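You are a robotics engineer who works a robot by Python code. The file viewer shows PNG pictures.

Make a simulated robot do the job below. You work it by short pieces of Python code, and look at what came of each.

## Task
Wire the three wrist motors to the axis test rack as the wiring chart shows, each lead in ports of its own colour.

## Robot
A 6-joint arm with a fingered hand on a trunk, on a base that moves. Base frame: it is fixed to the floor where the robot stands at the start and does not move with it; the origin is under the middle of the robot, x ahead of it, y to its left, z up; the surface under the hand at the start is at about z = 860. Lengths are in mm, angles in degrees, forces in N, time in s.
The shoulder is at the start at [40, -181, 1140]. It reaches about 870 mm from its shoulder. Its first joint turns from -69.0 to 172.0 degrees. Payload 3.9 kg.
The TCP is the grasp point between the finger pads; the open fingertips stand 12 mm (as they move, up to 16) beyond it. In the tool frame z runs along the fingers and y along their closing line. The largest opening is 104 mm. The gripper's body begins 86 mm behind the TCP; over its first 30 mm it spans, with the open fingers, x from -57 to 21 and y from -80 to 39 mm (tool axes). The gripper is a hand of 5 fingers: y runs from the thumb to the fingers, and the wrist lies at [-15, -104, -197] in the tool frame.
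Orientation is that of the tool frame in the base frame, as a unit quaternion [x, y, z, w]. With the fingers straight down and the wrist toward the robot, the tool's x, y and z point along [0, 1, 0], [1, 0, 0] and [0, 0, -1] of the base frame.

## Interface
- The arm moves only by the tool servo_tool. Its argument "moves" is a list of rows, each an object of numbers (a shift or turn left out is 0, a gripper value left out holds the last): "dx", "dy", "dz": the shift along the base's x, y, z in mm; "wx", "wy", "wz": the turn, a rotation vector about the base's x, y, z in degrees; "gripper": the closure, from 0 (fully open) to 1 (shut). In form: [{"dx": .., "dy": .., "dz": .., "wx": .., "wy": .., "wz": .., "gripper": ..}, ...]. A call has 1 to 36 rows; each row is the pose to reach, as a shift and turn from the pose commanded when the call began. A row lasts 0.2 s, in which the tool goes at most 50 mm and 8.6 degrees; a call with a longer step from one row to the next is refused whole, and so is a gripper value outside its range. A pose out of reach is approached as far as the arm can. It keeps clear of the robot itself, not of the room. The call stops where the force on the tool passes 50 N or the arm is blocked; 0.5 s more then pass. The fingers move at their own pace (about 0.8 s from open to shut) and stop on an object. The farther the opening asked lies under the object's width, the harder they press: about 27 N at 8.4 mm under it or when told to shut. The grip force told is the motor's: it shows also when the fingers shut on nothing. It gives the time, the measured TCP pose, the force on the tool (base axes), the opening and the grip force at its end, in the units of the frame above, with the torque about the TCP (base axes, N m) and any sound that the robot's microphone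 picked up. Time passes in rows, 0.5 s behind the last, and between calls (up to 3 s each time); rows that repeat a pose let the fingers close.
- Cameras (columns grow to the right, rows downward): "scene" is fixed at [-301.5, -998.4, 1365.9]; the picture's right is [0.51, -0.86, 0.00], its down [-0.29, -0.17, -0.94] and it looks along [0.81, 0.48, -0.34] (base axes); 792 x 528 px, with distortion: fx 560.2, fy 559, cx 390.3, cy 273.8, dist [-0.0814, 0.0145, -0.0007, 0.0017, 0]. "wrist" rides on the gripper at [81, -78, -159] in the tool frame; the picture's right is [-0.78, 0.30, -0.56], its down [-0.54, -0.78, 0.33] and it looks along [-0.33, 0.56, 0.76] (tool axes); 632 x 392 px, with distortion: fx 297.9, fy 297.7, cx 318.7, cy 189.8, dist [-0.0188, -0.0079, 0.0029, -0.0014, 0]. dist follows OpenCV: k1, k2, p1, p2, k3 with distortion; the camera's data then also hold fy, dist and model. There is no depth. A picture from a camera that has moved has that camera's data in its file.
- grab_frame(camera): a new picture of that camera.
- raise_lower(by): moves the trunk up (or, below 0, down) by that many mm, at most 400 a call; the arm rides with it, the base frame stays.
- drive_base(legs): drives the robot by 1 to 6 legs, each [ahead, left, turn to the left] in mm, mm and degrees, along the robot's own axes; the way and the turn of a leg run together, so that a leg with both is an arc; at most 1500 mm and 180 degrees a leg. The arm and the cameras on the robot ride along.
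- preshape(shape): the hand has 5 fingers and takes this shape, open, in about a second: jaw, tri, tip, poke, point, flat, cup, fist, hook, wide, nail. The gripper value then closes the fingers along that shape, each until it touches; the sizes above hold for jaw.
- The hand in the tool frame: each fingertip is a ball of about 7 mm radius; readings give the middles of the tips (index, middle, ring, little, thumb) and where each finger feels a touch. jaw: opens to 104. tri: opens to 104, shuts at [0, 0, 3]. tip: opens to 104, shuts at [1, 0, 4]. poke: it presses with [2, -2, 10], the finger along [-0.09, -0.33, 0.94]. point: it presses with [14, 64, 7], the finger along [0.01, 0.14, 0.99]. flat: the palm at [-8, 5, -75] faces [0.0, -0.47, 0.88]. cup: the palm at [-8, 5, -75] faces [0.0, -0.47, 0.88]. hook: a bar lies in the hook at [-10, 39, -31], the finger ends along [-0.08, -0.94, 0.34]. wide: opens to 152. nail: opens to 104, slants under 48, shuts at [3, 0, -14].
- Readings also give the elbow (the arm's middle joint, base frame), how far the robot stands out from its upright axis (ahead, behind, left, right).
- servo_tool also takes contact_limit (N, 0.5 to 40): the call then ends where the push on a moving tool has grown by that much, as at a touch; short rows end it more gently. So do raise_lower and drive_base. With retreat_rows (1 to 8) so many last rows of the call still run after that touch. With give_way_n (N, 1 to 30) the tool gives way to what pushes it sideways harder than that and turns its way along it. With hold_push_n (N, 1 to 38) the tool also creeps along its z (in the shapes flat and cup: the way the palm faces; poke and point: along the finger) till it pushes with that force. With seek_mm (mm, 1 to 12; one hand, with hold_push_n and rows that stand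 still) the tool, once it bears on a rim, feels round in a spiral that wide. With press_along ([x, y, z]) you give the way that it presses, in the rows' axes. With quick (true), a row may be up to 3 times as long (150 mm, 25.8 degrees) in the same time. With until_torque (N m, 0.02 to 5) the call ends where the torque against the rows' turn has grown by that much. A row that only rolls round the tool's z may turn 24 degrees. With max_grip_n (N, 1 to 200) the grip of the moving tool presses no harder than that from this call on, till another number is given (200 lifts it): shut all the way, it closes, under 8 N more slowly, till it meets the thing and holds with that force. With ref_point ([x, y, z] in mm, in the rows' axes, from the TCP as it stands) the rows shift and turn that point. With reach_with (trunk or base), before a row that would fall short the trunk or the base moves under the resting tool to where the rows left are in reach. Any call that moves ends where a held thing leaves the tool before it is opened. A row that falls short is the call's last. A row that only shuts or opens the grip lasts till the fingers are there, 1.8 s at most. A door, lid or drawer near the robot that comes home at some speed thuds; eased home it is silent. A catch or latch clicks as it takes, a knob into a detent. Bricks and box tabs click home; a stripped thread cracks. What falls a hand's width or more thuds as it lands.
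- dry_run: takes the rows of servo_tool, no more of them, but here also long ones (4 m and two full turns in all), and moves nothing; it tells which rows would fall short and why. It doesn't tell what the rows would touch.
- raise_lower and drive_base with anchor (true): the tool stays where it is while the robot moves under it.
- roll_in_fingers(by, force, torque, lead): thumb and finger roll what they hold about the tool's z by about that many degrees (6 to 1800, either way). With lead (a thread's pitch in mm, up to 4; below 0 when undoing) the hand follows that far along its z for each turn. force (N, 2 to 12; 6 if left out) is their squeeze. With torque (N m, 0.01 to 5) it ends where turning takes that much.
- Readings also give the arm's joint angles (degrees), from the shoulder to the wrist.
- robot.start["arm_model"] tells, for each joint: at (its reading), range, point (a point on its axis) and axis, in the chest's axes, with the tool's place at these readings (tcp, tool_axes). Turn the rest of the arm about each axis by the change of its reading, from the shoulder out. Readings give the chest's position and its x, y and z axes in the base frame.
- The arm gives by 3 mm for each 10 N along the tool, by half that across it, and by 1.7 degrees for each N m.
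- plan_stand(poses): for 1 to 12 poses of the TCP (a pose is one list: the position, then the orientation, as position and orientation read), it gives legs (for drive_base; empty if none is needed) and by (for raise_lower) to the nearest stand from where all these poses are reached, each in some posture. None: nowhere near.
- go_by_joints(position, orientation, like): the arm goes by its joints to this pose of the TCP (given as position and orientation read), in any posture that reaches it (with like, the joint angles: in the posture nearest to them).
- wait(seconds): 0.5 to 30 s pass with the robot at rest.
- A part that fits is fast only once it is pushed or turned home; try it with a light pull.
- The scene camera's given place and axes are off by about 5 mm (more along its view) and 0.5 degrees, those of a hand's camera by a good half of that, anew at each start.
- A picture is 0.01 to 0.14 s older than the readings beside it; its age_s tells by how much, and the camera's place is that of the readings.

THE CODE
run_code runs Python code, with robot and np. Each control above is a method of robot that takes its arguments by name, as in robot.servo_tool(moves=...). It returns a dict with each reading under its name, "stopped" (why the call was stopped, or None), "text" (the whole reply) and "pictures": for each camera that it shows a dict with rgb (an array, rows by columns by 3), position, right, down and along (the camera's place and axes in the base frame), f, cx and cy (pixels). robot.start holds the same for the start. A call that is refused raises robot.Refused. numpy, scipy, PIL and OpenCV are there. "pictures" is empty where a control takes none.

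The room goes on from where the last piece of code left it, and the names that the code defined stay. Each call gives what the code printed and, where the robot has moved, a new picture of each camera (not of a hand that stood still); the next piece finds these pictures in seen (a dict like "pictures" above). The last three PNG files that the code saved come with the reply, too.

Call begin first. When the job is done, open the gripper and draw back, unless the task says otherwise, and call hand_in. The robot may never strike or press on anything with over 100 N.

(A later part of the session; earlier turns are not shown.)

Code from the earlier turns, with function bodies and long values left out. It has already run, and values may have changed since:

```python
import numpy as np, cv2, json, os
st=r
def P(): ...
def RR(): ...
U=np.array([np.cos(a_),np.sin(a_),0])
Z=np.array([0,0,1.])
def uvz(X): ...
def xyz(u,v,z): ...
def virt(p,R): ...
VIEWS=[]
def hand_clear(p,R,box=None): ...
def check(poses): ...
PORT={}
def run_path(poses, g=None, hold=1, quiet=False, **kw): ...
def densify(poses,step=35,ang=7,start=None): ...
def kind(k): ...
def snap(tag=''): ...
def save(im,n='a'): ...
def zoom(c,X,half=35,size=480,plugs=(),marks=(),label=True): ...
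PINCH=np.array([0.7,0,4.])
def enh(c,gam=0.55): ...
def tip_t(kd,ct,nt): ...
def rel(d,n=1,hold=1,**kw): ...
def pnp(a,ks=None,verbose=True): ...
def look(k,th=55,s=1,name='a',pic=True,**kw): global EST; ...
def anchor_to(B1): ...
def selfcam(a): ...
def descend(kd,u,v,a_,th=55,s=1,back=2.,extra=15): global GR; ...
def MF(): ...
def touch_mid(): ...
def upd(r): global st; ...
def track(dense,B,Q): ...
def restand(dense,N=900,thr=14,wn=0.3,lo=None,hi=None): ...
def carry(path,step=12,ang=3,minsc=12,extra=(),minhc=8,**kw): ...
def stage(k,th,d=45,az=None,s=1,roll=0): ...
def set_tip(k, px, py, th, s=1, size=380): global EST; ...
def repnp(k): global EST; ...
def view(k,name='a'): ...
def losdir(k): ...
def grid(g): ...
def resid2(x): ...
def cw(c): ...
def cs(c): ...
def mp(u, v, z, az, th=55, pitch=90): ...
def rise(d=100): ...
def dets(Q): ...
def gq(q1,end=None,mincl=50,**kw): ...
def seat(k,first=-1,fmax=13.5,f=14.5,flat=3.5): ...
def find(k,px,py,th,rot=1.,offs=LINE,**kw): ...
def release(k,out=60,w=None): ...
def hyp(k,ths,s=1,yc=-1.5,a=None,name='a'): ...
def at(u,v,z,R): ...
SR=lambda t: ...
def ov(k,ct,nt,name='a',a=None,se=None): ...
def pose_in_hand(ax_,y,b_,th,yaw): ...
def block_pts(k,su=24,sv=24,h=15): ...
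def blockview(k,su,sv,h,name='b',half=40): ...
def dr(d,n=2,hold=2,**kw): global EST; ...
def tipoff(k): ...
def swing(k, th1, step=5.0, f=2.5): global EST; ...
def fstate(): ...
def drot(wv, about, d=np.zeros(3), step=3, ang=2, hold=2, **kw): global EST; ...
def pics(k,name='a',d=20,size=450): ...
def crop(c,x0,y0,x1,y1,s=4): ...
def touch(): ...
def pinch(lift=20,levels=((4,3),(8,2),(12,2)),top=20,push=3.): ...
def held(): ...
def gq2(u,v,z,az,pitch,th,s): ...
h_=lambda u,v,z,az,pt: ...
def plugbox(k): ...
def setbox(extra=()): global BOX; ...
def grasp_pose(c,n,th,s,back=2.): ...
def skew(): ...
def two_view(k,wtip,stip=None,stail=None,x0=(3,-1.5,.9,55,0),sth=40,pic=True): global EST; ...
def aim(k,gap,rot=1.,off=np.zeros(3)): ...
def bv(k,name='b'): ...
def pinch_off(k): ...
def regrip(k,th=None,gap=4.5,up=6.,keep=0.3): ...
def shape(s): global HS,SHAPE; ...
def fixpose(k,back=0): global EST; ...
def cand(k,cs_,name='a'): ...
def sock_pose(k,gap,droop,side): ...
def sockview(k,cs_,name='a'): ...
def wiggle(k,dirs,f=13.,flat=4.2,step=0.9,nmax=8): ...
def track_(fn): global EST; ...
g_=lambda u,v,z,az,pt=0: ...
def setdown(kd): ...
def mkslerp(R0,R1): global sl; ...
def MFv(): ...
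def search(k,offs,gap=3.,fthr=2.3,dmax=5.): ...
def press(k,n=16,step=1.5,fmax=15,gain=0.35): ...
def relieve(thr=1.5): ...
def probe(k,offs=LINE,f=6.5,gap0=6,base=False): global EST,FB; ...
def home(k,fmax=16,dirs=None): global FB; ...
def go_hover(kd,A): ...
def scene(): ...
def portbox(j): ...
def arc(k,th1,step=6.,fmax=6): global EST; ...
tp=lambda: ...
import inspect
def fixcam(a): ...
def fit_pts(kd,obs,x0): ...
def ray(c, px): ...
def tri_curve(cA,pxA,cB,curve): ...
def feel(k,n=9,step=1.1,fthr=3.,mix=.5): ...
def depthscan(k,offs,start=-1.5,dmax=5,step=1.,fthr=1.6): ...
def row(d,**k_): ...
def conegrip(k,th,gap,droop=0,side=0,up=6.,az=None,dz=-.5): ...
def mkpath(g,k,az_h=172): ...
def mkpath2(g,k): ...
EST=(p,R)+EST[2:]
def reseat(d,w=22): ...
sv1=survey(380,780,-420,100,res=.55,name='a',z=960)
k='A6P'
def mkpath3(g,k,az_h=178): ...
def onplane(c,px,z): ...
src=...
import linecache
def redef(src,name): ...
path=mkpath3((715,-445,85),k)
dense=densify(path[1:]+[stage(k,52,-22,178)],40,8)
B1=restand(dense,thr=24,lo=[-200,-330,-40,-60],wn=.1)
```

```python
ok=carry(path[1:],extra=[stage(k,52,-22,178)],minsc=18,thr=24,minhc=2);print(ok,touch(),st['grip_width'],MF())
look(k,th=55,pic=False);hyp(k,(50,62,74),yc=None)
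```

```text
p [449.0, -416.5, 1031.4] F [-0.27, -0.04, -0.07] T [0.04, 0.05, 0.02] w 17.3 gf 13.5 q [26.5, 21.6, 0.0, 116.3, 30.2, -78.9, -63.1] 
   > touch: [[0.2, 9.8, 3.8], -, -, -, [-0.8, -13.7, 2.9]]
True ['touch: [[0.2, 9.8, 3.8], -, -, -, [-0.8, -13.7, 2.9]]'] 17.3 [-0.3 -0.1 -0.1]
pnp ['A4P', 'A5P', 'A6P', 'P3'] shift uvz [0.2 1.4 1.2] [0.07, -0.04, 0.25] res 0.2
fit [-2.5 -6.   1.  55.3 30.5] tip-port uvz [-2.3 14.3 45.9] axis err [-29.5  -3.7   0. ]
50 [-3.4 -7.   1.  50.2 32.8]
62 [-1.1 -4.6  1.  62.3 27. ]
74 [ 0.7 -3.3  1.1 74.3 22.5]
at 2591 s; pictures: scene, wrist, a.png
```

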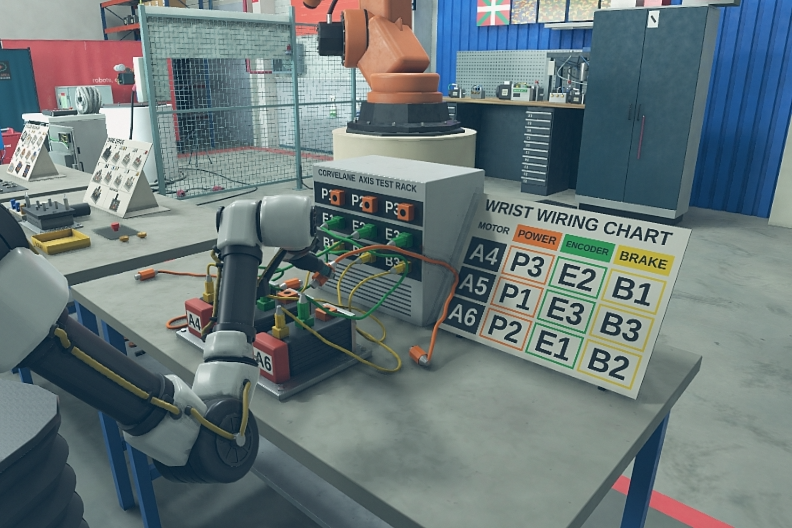

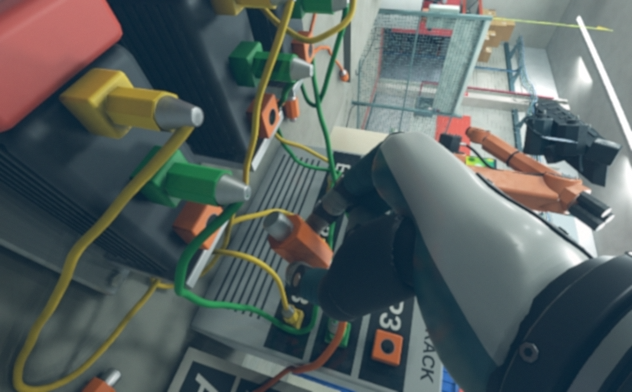

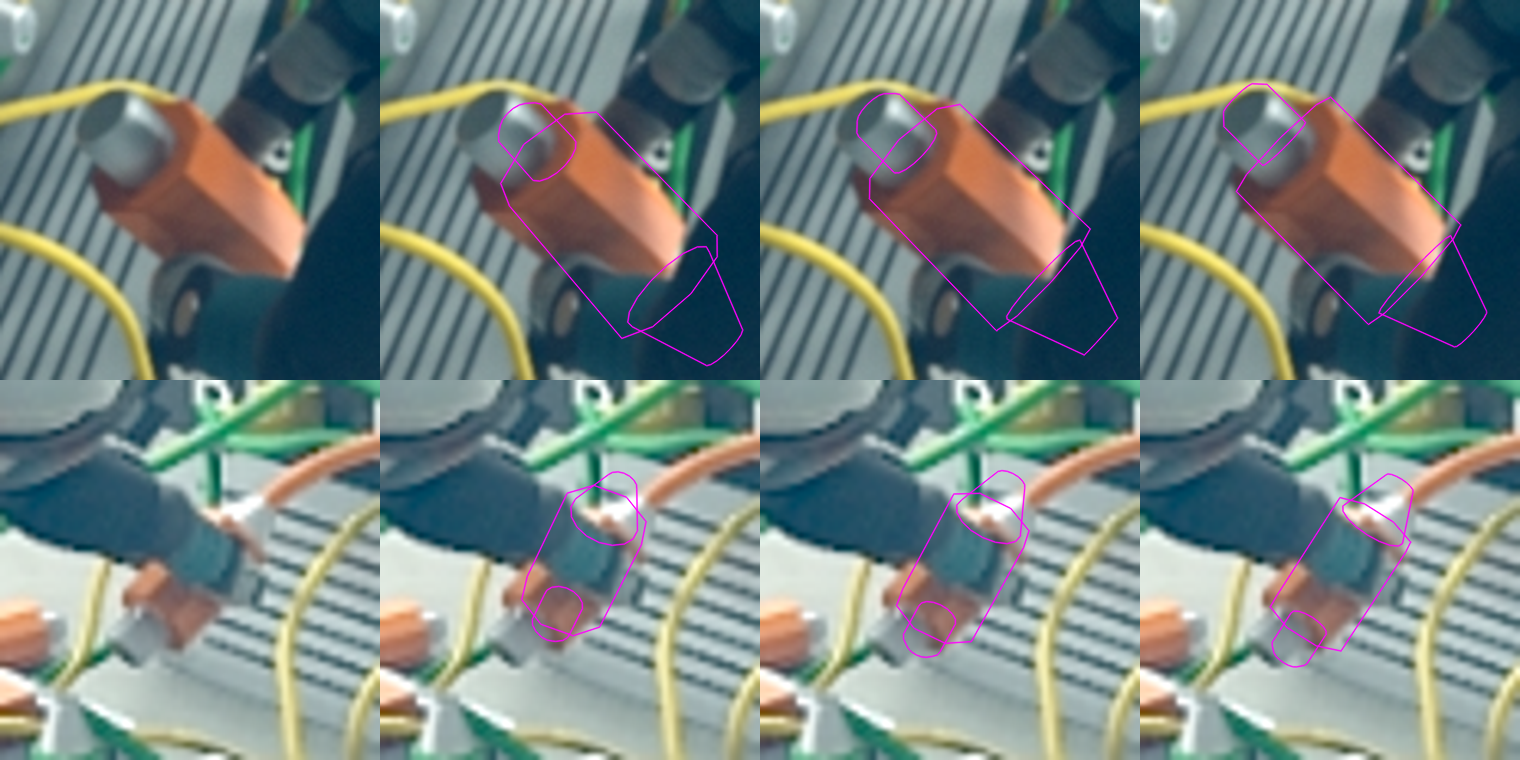

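```python
two_view(k,(104,116),(122,275),(268,120),x0=(2,-2,1,88,12),sth=15)
p,R,ct,nt=EST;print('nose',uvz(R@nt*100),uvz(tipoff(k)))
a=VIEWS[-1];cv=dict(virt(p,R),rgb=a['rgb']);se=scene()
curve=[(334,262),(345,254),(360,249),(390,247),(420,256),(445,265),(457,275),(450,295),(437,325),(428,360)]
for px in((342,326),(332,348),(316,365),(290,370),(262,388)):
    X_,d_=tri_curve(cv,np.array(px,float),se,curve);print(uvz(X_),round(d_,1))
print(uvz(onplane(se,(418,356),875)),uvz(onplane(cv,(100,385),875)))
save(np.hstack([zoom(enh(se,.8),xyz(570,-430,980),190,760),cv2.resize(enh(cv,.7)['rgb'],(1225,760))]),'b')
```

```text
fit [  1.9  -2.6   0.9 110.    0.   -0.2   0.1] res [ 0.  -0.5  0.8 -0.5 -0.2  0.2 -0.  -0.7 -0.1  1.5 -2.  -0.6  0.3]
nose [-86.6   3.2 -49.8] [-29.8  -0.   52.8]
[ 521.3 -362.1 1064.6] 0.0
[ 667.8 -358.6 1051.3] 0.2
[ 698.5 -375.1 1037.3] 0.2
[ 781.2 -385.6  998.1] 0.0
[ 802.2 -414.9  966. ] 0.1
[ 620.2 -464.2  875. ] [ 624.6 -445.3  875. ]
at 2591 s; pictures: a.png, b.png
```

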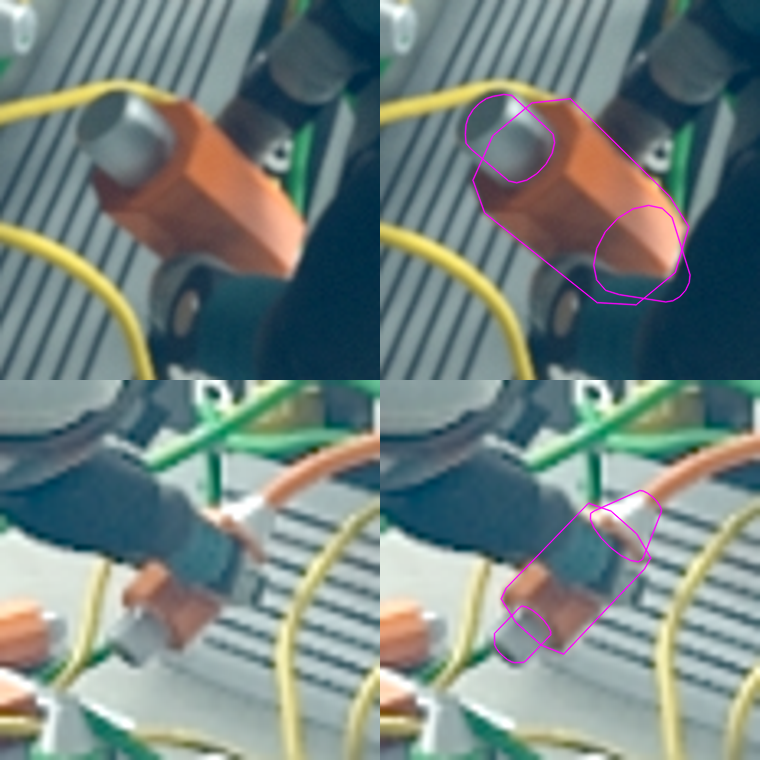

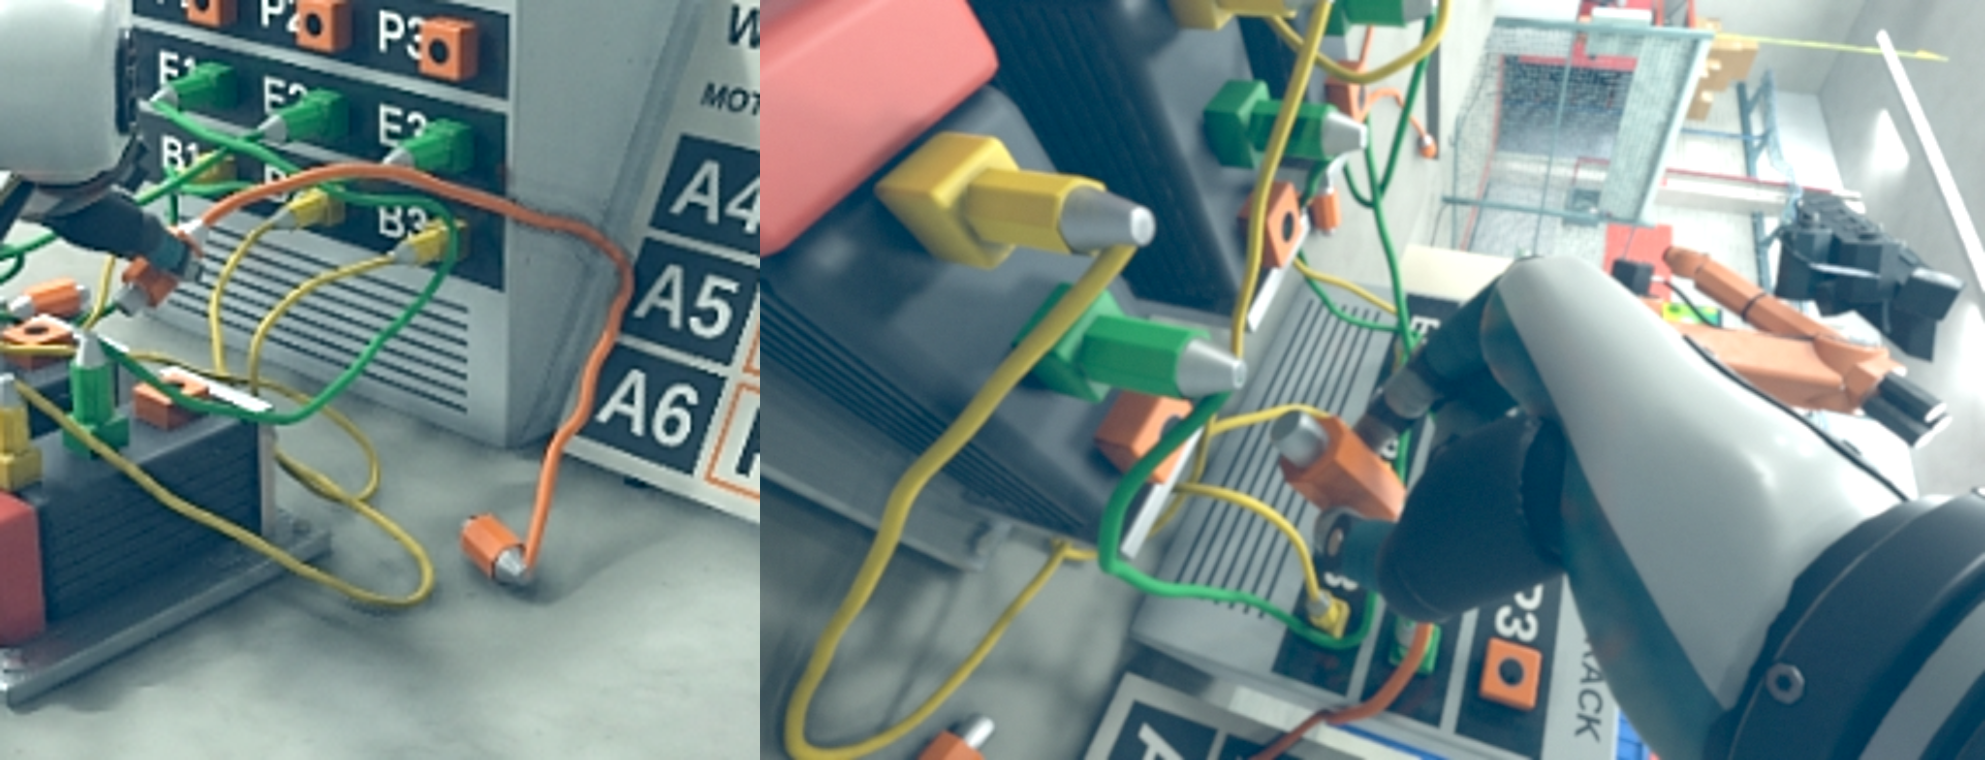

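```python
sc,hc=check([(P()+xyz(24,0,-42),RR())])
assert sc>10 and hc>5
track_(lambda:rel(xyz(24,0,-40),8,hold=3,contact_limit=4));print(MF(),st['stopped'],touch())
upd(robot.wait(seconds=3))
a=snap();p,R,ob=pnp(a,ks=['A4P','A5P','P3']);print(uvz(p-EST[0]))
cand(k,[(2,-2.5,1,t,0) for t in(90,100,110)])
```

```text
path score 28.8 endq [ 25.8  20.4   0.  107.5  30.6 -70.7 -68.1] hand clear [20.  6.]
[ 0.1  0.3 -0.9] None ['touch: [[-0.2, 9.8, 3.9], -, -, -, [-1.2, -14.3, 2.3]]']
pnp ['A4P', 'A5P', 'P3'] shift uvz [2.4 2.  0.7] [-0.01, -0.13, 0.1] res 0.7
[ 2.3  0.5 -0.5]
at 2597 s; pictures: scene, wrist, a.png
```

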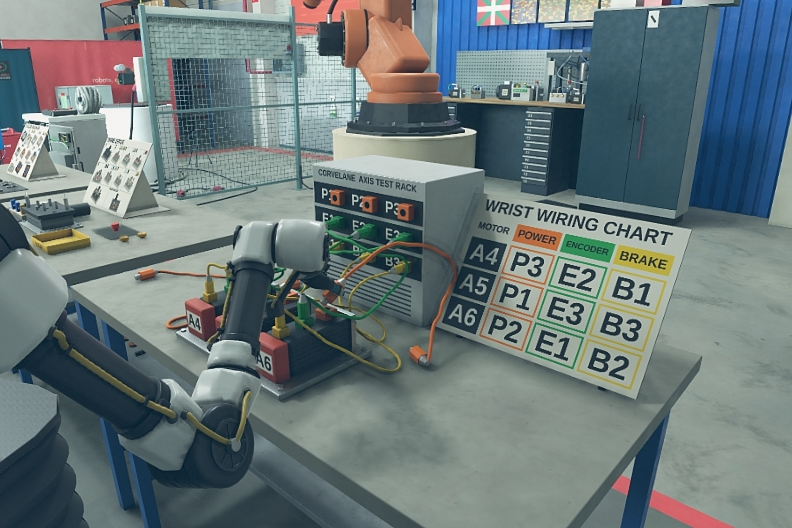

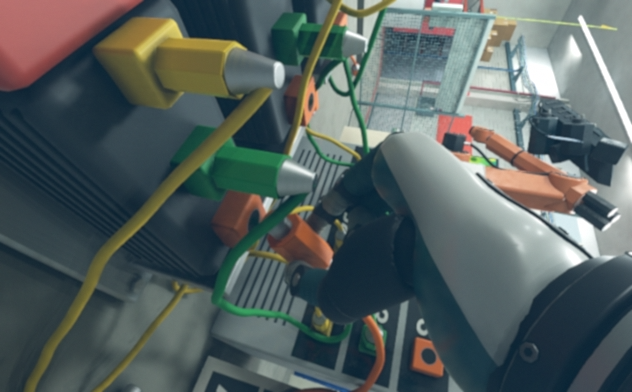

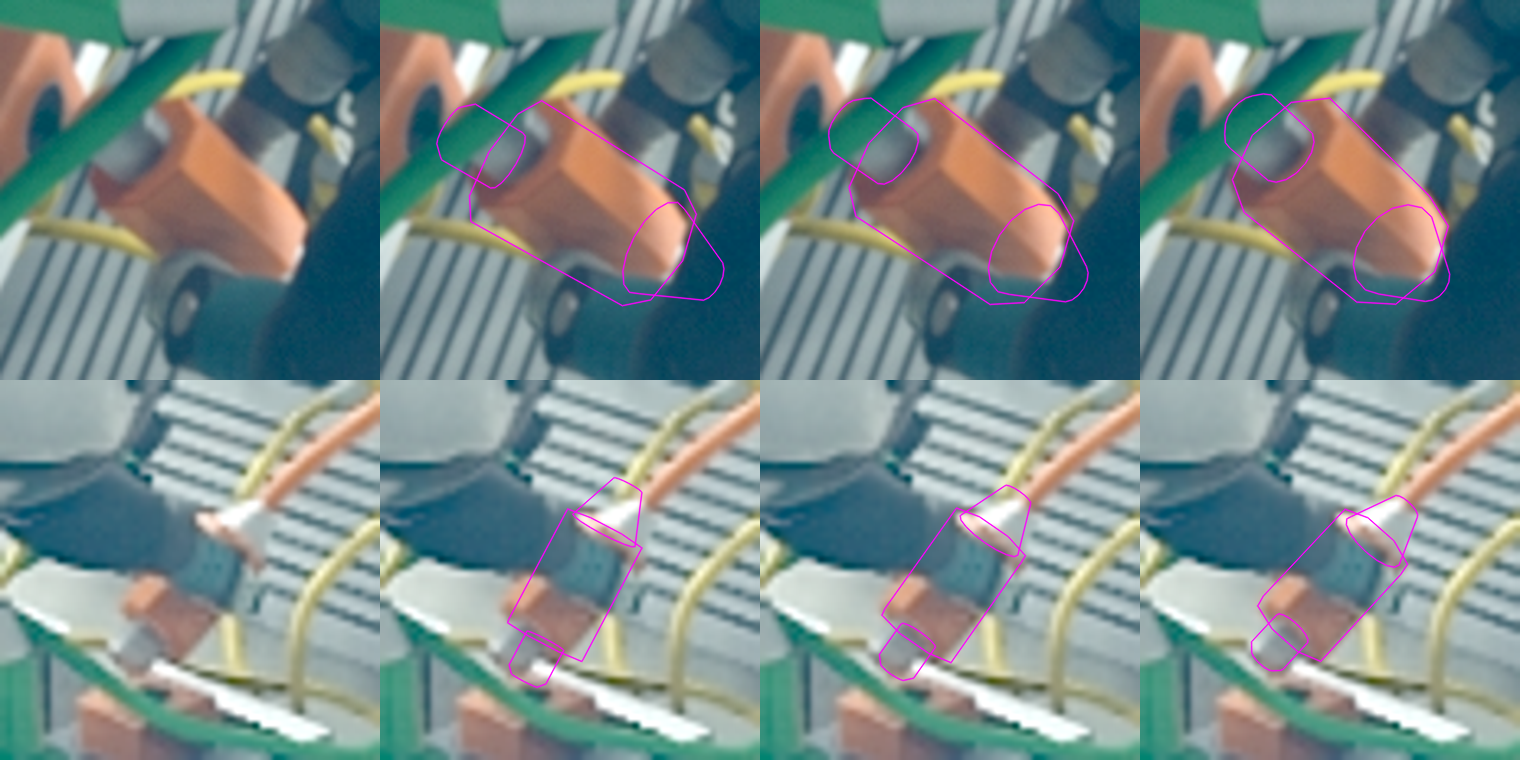

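```python
se=scene();c=selfcam(sv1);X=xyz(562,-321,948)
mk=[xyz(u,v,z) for u in(557,567) for v in(-361,-281) for z in(948,)]
save(np.hstack([zoom(enh(se,.8),X,70,700,marks=mk),zoom(enh(c,.8),X,70,700,marks=mk)]),'a')
print(uvz(c['position']))
```

```text
[ 519.5   87.2 1414.2]
at 2597 s; pictures: a.png
```

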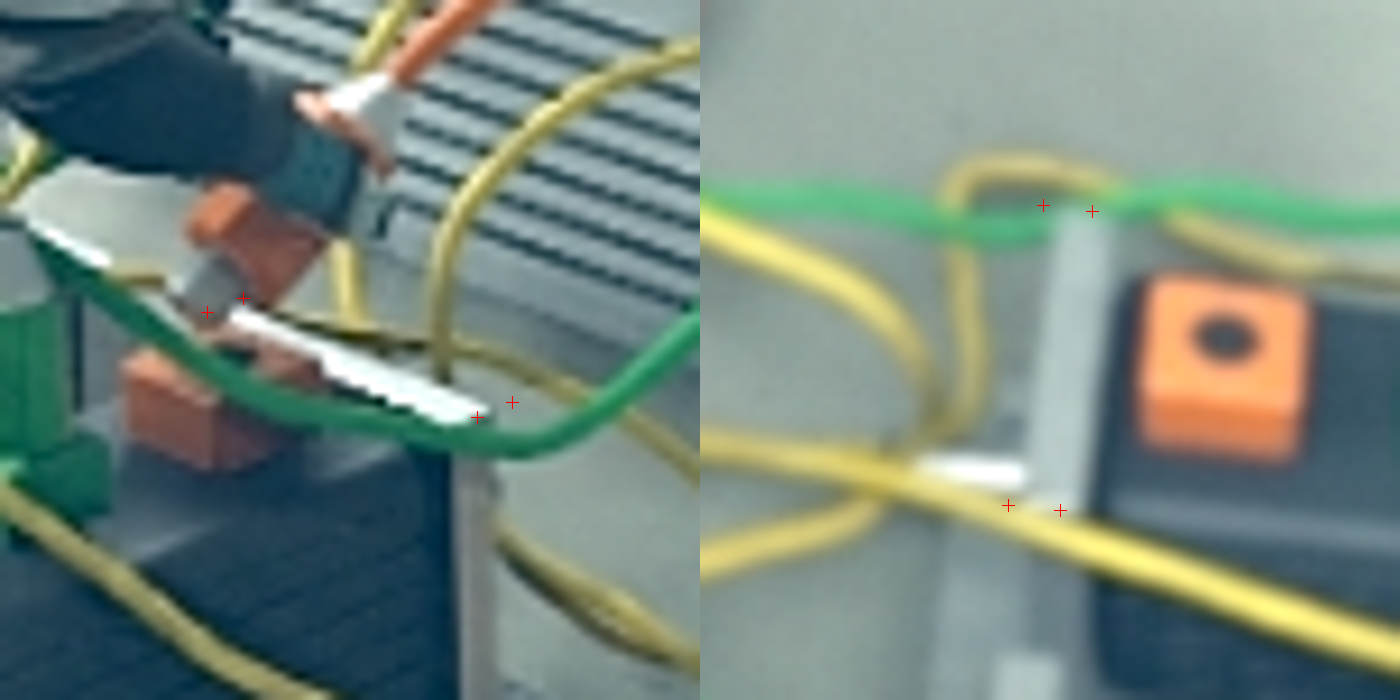

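```python
EST=EST[:2]+pose_in_hand(2,-2.5,1,106,0)
def tipw(): p,R,ct,nt=EST;return p+R@tip_t(kind(k),ct,nt)
print(uvz(tipw()))
d1=xyz(576,-324,966)-tipw();d2=xyz(576,-324,939)-tipw()
sc,hc=check([(P()+d1,RR()),(P()+d2,RR()),(P()+d2+xyz(-45,0,15),RR())])
assert sc>10 and hc>3
track_(lambda:rel(d1,8,hold=2,contact_limit=3));print(MF(),st['stopped'])
if not st['stopped']:
    track_(lambda:rel(d2-d1,6,hold=2,contact_limit=2.5));print(MF(),st['stopped'],touch())
cand(k,[(2,-2.5,1,t,0) for t in(86,96,106)])
```

```text
[ 518.7 -320.7  971. ]
path score 35.9 endq [ 25.8  20.8   0.  104.3  31.7 -67.9 -69.9] hand clear [12.  6.]
[-0.5  0.4  0.2] None
[-0.1 -0.2  0.1] None ['touch: [[1.8, 9.7, 4.3], -, -, -, [-1.9, -13.6, 3.2]]']
at 2602 s; pictures: scene, wrist, a.png
```

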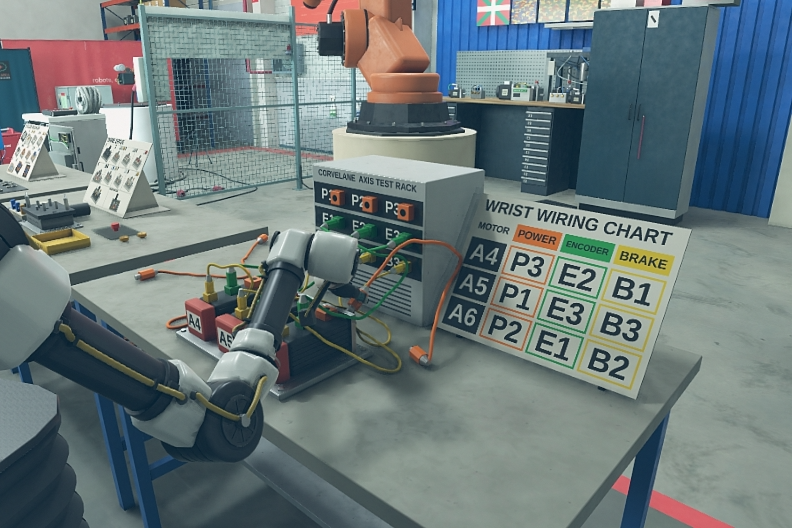

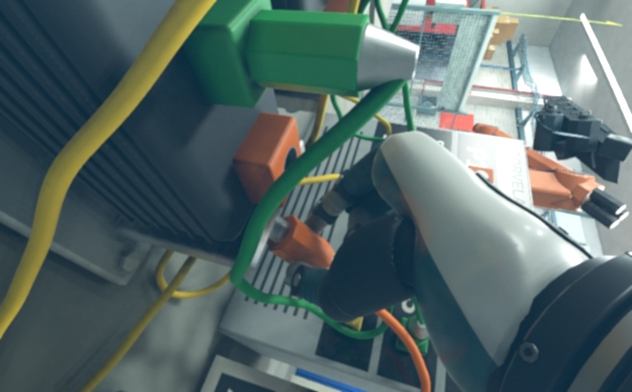

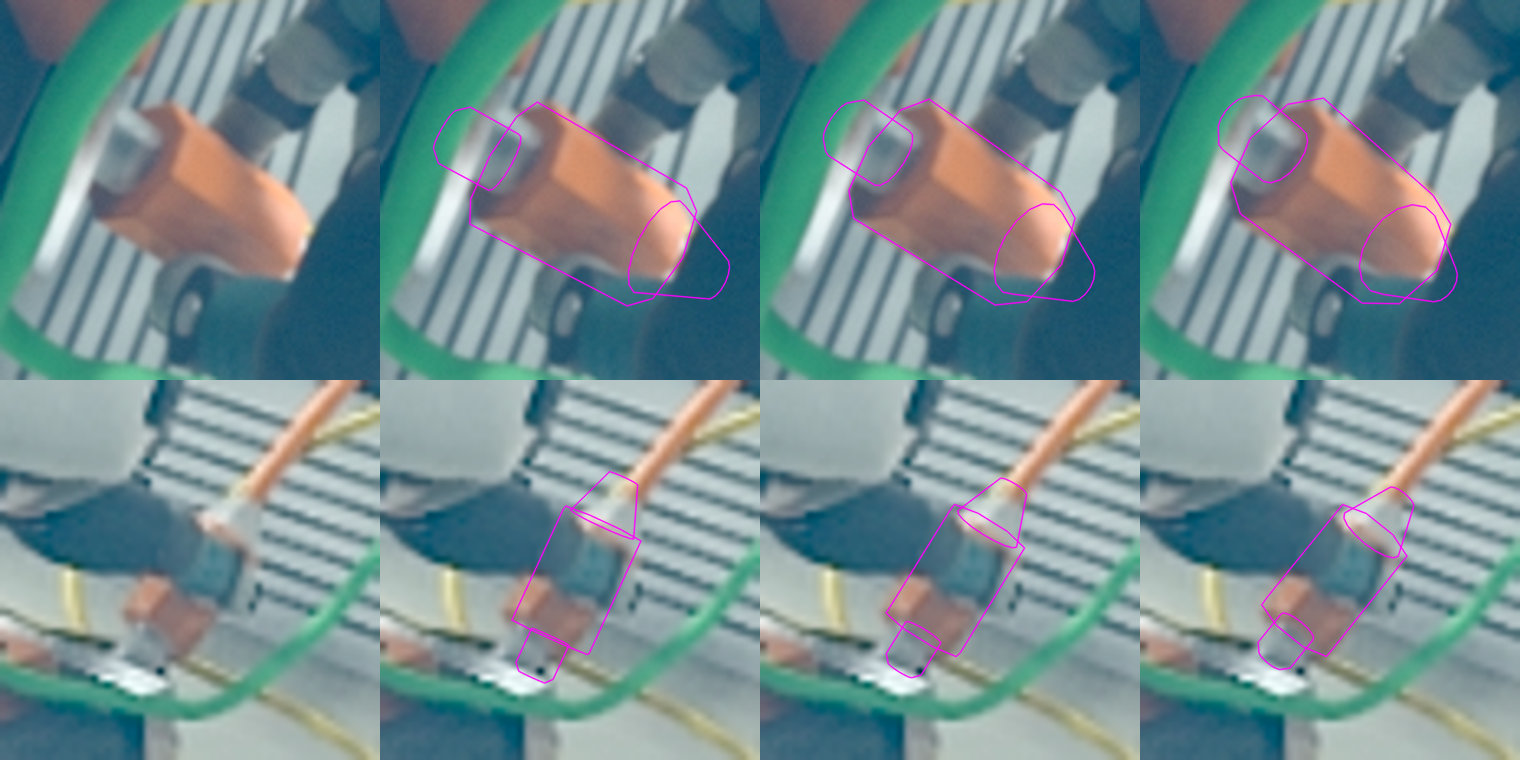

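```python
EST=EST[:2]+pose_in_hand(2,-2.5,1,102,0);print(uvz(tipw()))
for i in range(7):
    F=dr(-2.2*U,1,hold=2);print(uvz(tipw()),uvz(F))
    if F@U>1.2:break
if F@U>1.2:
    arc(k,62,step=8,fmax=6.5);print(touch(),st['grip_width'])
ov(k,*EST[2:],a=snap())
```

```text
[ 580.2 -325.4  937.9]
[ 578.  -325.4  937.9] [-0.9  0.5 -0.4]
[ 575.8 -325.4  937.9] [-0.7  0.6 -0.6]
[ 573.6 -325.4  937.9] [-0.8  0.1 -0.5]
[ 571.4 -325.4  937.9] [-0.7 -0.2 -0.5]
[ 569.2 -325.4  937.9] [-0.4 -0.1  0. ]
[ 567.  -325.4  937.9] [-0.3  0.  -0.1]
[ 564.8 -325.4  937.9] [ 1.7 -0.1  0.3]
94[ 1.3 -0.  -0.1] 86[ 1.9  0.9 -0. ] 78[ 1.6 -0.1 -0.5] 70[ 1.9 -0.1  0. ] 62[ 2.6  0.1 -0.3]
['touch: [[1.0, 10.9, 3.9], -, -, -, [-1.2, -13.0, 2.5]]'] 16.0
at 2612 s; pictures: scene, wrist, a.png
```

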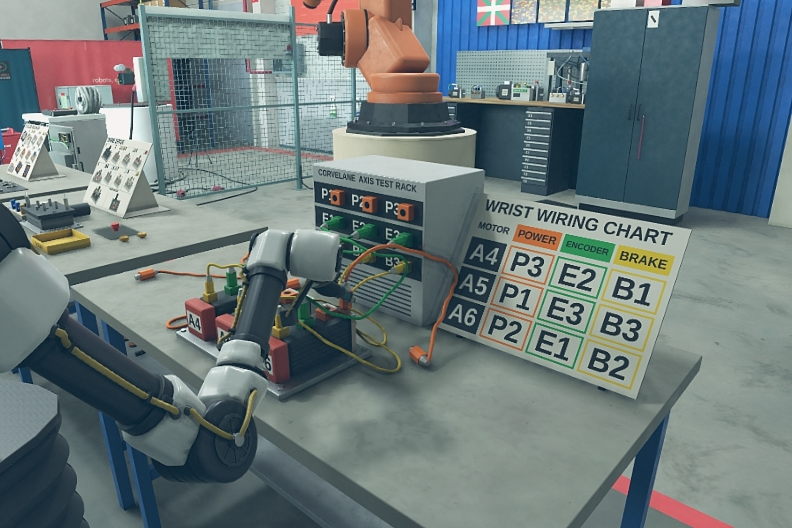

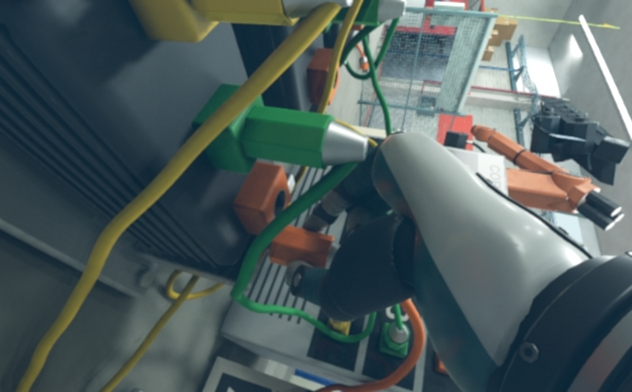

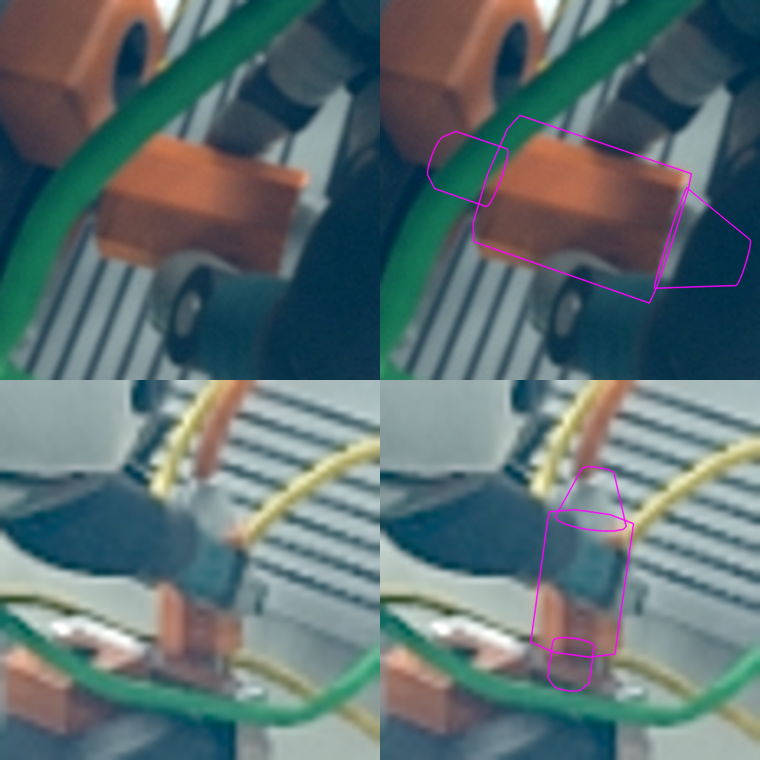

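```python
EST=EST[:2]+pose_in_hand(1,-2,1,55,-2)
dr(1.5*Z,1,hold=0);arc(k,31,step=8,fmax=5.5);print(touch(),st['grip_width'])
a=snap();ov(k,*EST[2:],a=a,name='b')
dr(xyz(9,0,2),2,hold=1);print(MF());dr(xyz(0,0,32),4,hold=1)
d=PORT[k]+xyz(0,0,12+33)-(EST[0]+EST[1]@PINCH);print(uvz(d));dr(d,6,hold=2);print(MF(),touch())
look(k,th=55,pic=False);hyp(k,(45,55,65),yc=None)
```

```text
47[ 3.6 -0.3 -0.1] 39[ 3.9  0.2 -0.1] 31[ 3.5 -0.1  1.9]
['touch: [[0.0, 10.0, 3.7], -, -, -, [-1.3, -14.1, 2.9]]'] 15.8
[ 0.1  0.7 -0.6]
[-42.    1.4   0.7]
[ 0.1 -0.  -0.4] ['touch: [[-0.1, 9.7, 4.0], -, -, -, [-0.1, -13.9, 3.5]]']
pnp ['A5P', 'A6P', 'P3'] shift uvz [0.5 1.2 1.1] [0.01, 0.04, 0.34] res 0.4
fit [ 5.2 -5.   1.1 54.5 -3.4] tip-port uvz [-3.4 -5.1  8.1] axis err [ 3.  -4.8  0. ]
45 [ 1.1 -4.5  1.  44.7 -3.3]
55 [ 5.2 -5.   1.1 54.5 -3.4]
65 [ 7.5 -5.6  1.2 64.6 -0.9]
at 2621 s; pictures: scene, wrist, b.png, a.png
```

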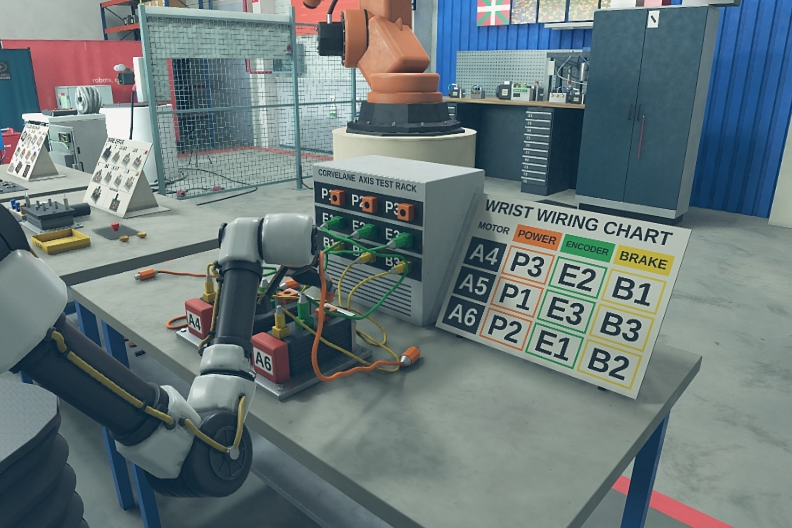

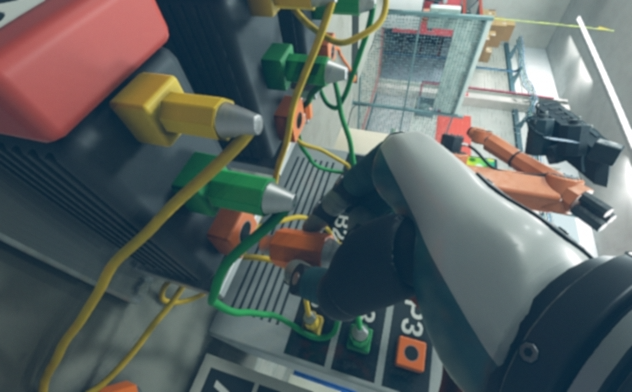

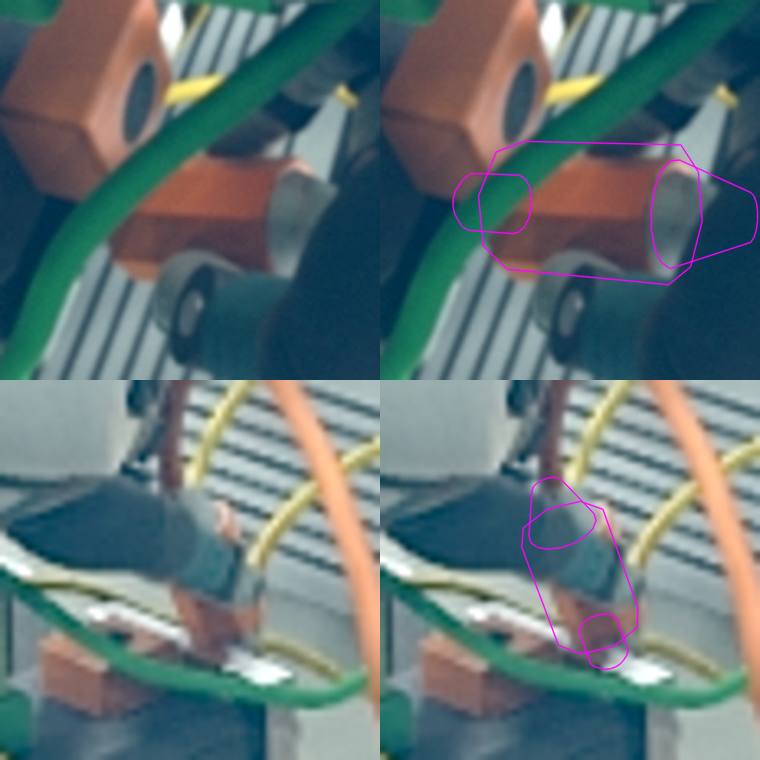

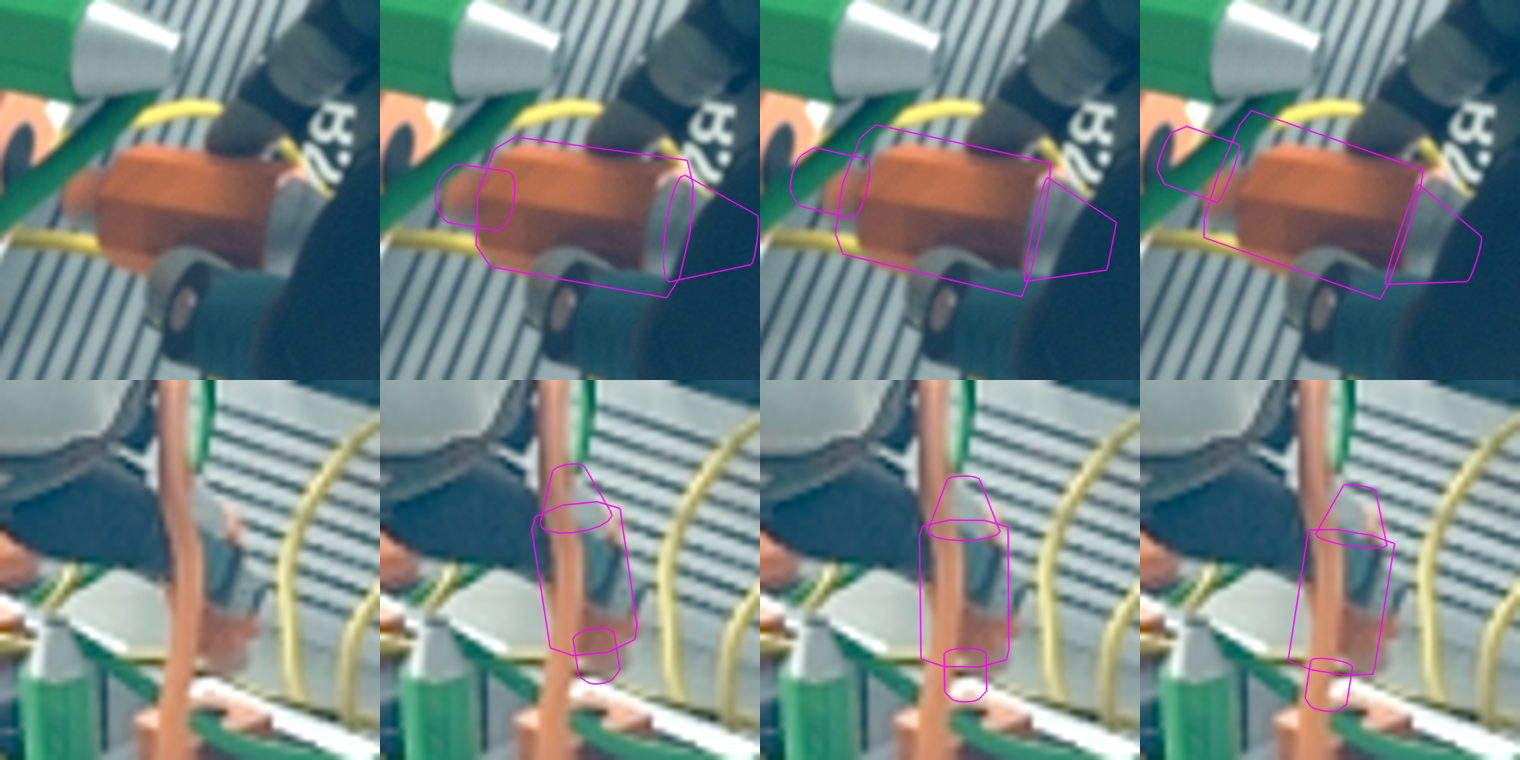

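```python
two_view(k,(66,195),(228,287),(188,102),x0=(0,-2.5,1,40,-2),sth=8)
aim(k,6);print(MF(),hand_clear(EST[0]-19*Z,EST[1]));bv(k)
```

```text
fit [ 2.1 -3.1  1.8 41.  -2.7  0.2 -0.3] res [ 0.3 -0.1 -0.2  1.3 -0.5 -0.8  0.8 -0.8  0.8  0.1 -0.1  0.6 -0.6]
aim rot [ 2.7  8.7 -0. ] shift [-5.4  4.6 -5.8]
[-0.6 -0.4 -1.1] (np.float64(15.793147229772782), 9)
at 2622 s; pictures: scene, wrist, a.png, b.png
```

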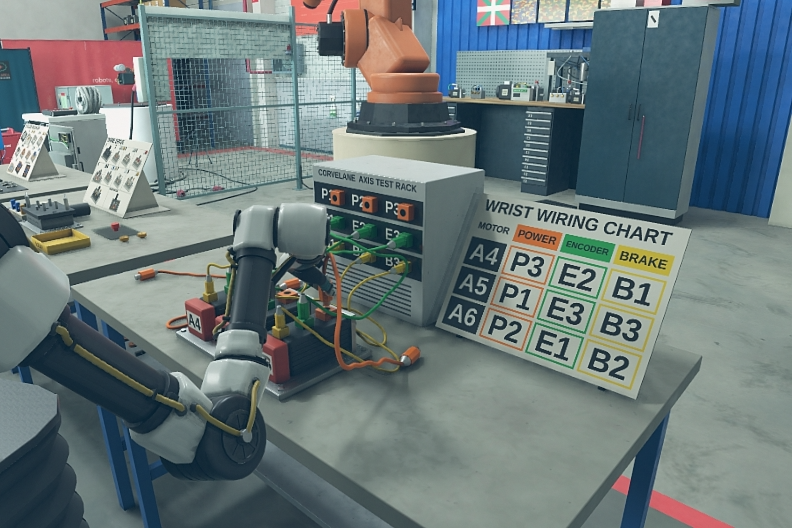

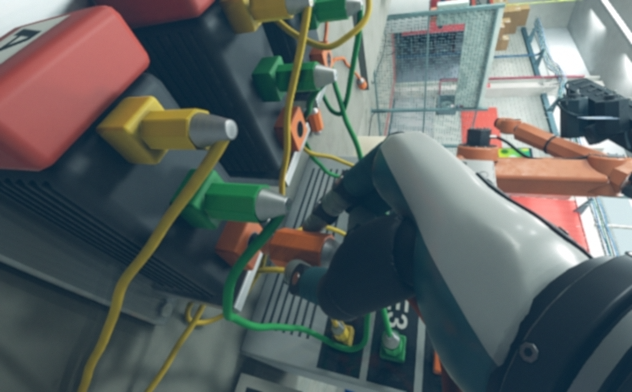

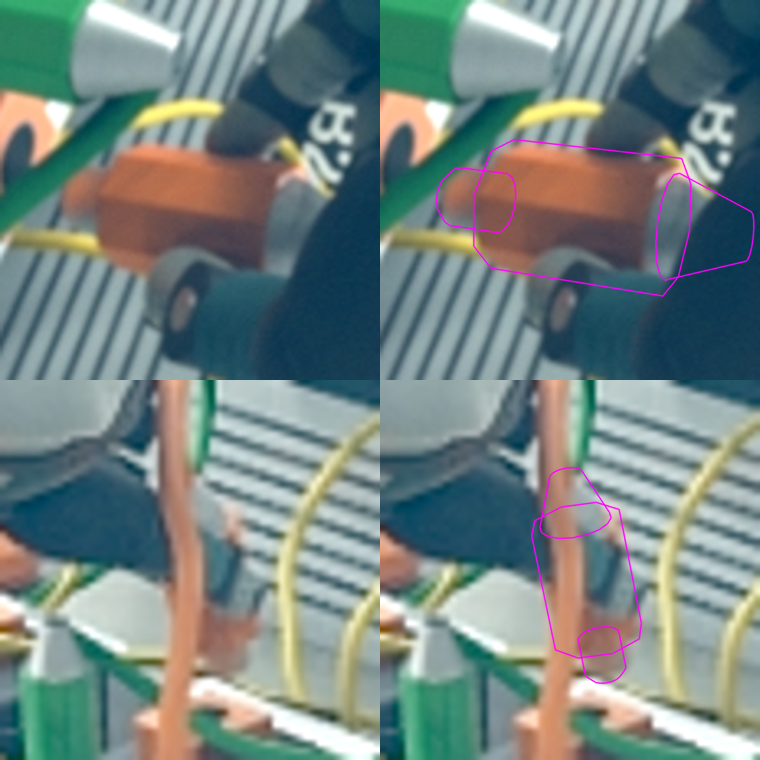

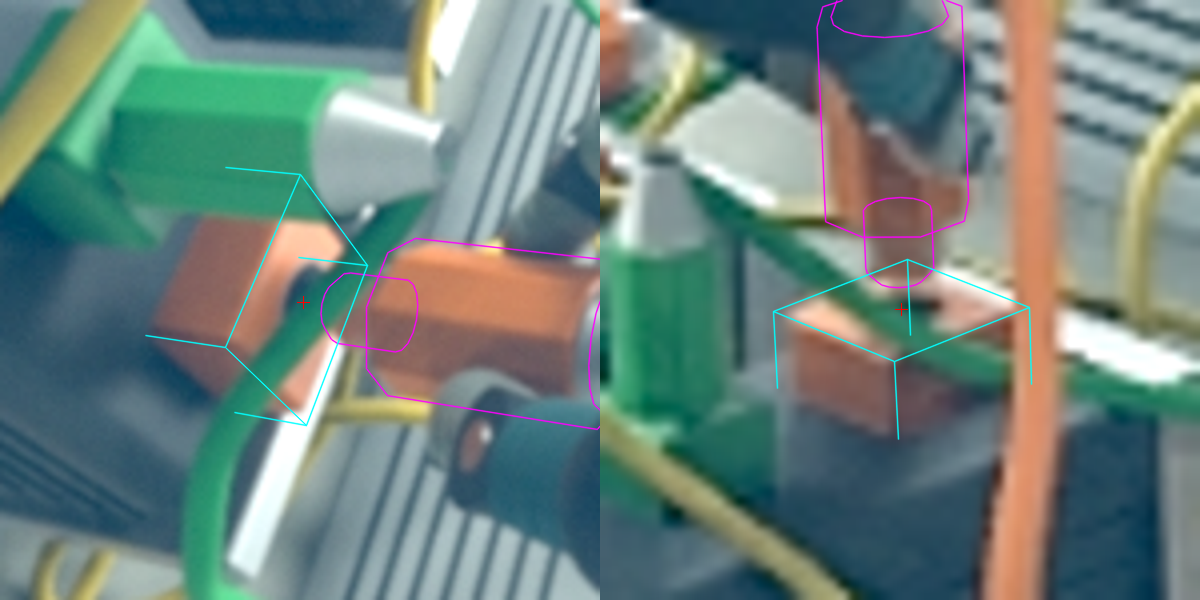

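```python
print(probe(k,[(0,0),(-2,0),(2,0),(0,2),(0,-2),(-4,0),(4,0)],base=True))
```

```text
off (0, 0) [0.8, 2.5] lat [-0.9  0.2  0. ]
off (-2, 0) [-0.2, 2.2, 4.3] lat [-0.3 -0.9  0. ]
off (2, 0) [0.6, 0.6, 2.4] lat [-0.5  0.6  0. ]
off (0, 2) [0.2, 1.9, 4.0] lat [-0.6  0.1  0. ]
off (0, -2) [0.1, 1.1, 3.4] lat [-1.   1.3  0. ]
off (-4, 0) [-0.3, 1.8, 4.0] lat [-1.2  0.4  0. ]
off (4, 0) [-0.6, -0.1, 0.5, 1.5] lat [-0.8 -1.2  0. ]
True
0.0:3.1(-1.1,-1.3) 1.3:4.0(-0.3,-0.6) 1.6:5.4(-1.1,-0.3) 1.6:6.4(-0.6,-0.2) 3.7:9.0(-1.0,-0.2)
['touch: [[-0.4, 10.0, 4.6], -, -, -, [-0.7, -13.9, 3.4]]']
True
at 2658 s; pictures: scene, wrist, b.png
```

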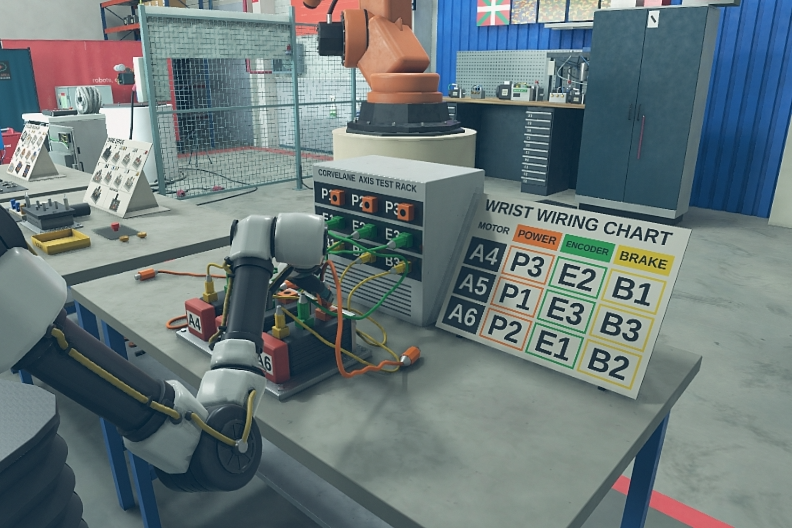

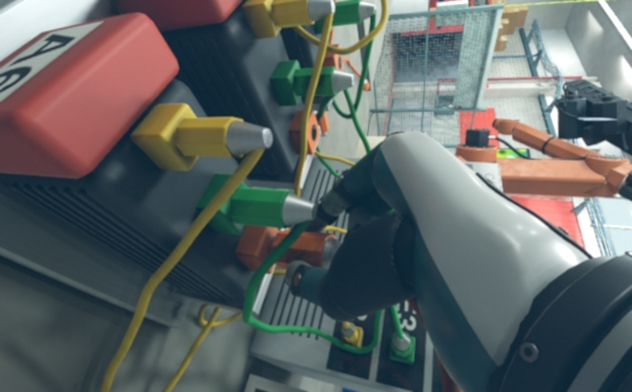

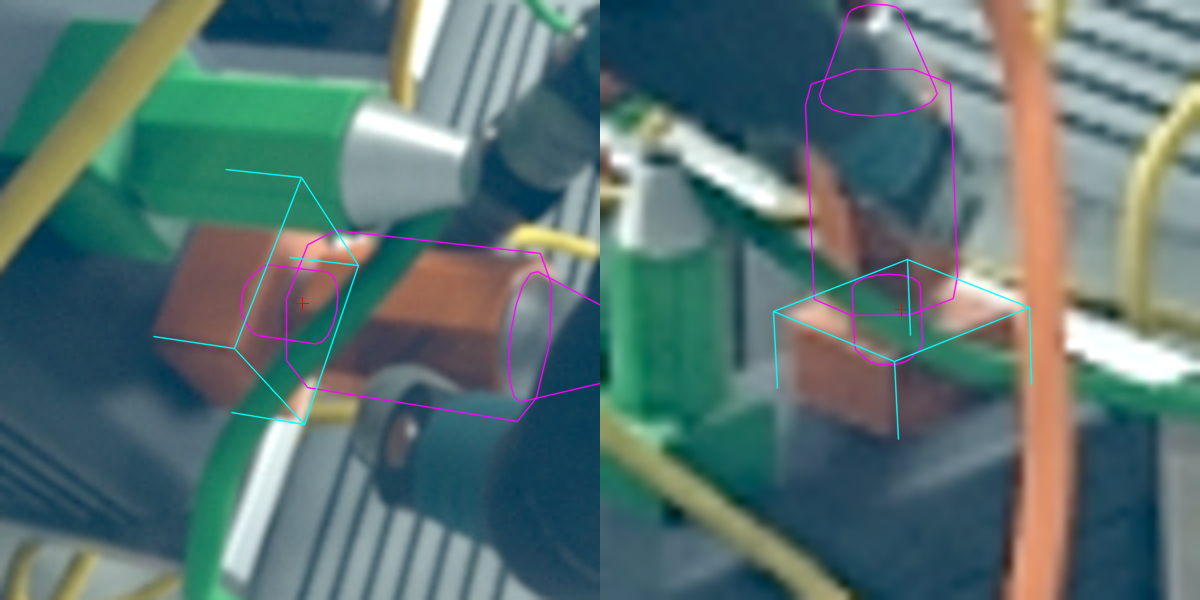

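```python
FB=np.zeros(3);track_(lambda:wiggle(k,[U],f=6.5,flat=3.5,step=1.1,nmax=6));print(touch());bv(k)
```

```text
[ 1. -0.  0.] -0.3:7.7(-1.9,0.6) -1.7:5.7(-1.9,0.9) 0.2:4.9(-1.9,0.4) 0.2:5.2(-2.5,0.5) 1.4:6.4(-2.4,0.7) 1.4:6.4(-2.9,0.8)
['touch: [[0.0, 9.8, 3.9], -, -, -, [0.4, -14.2, 2.6]]']
at 2663 s; pictures: scene, wrist, b.png
```

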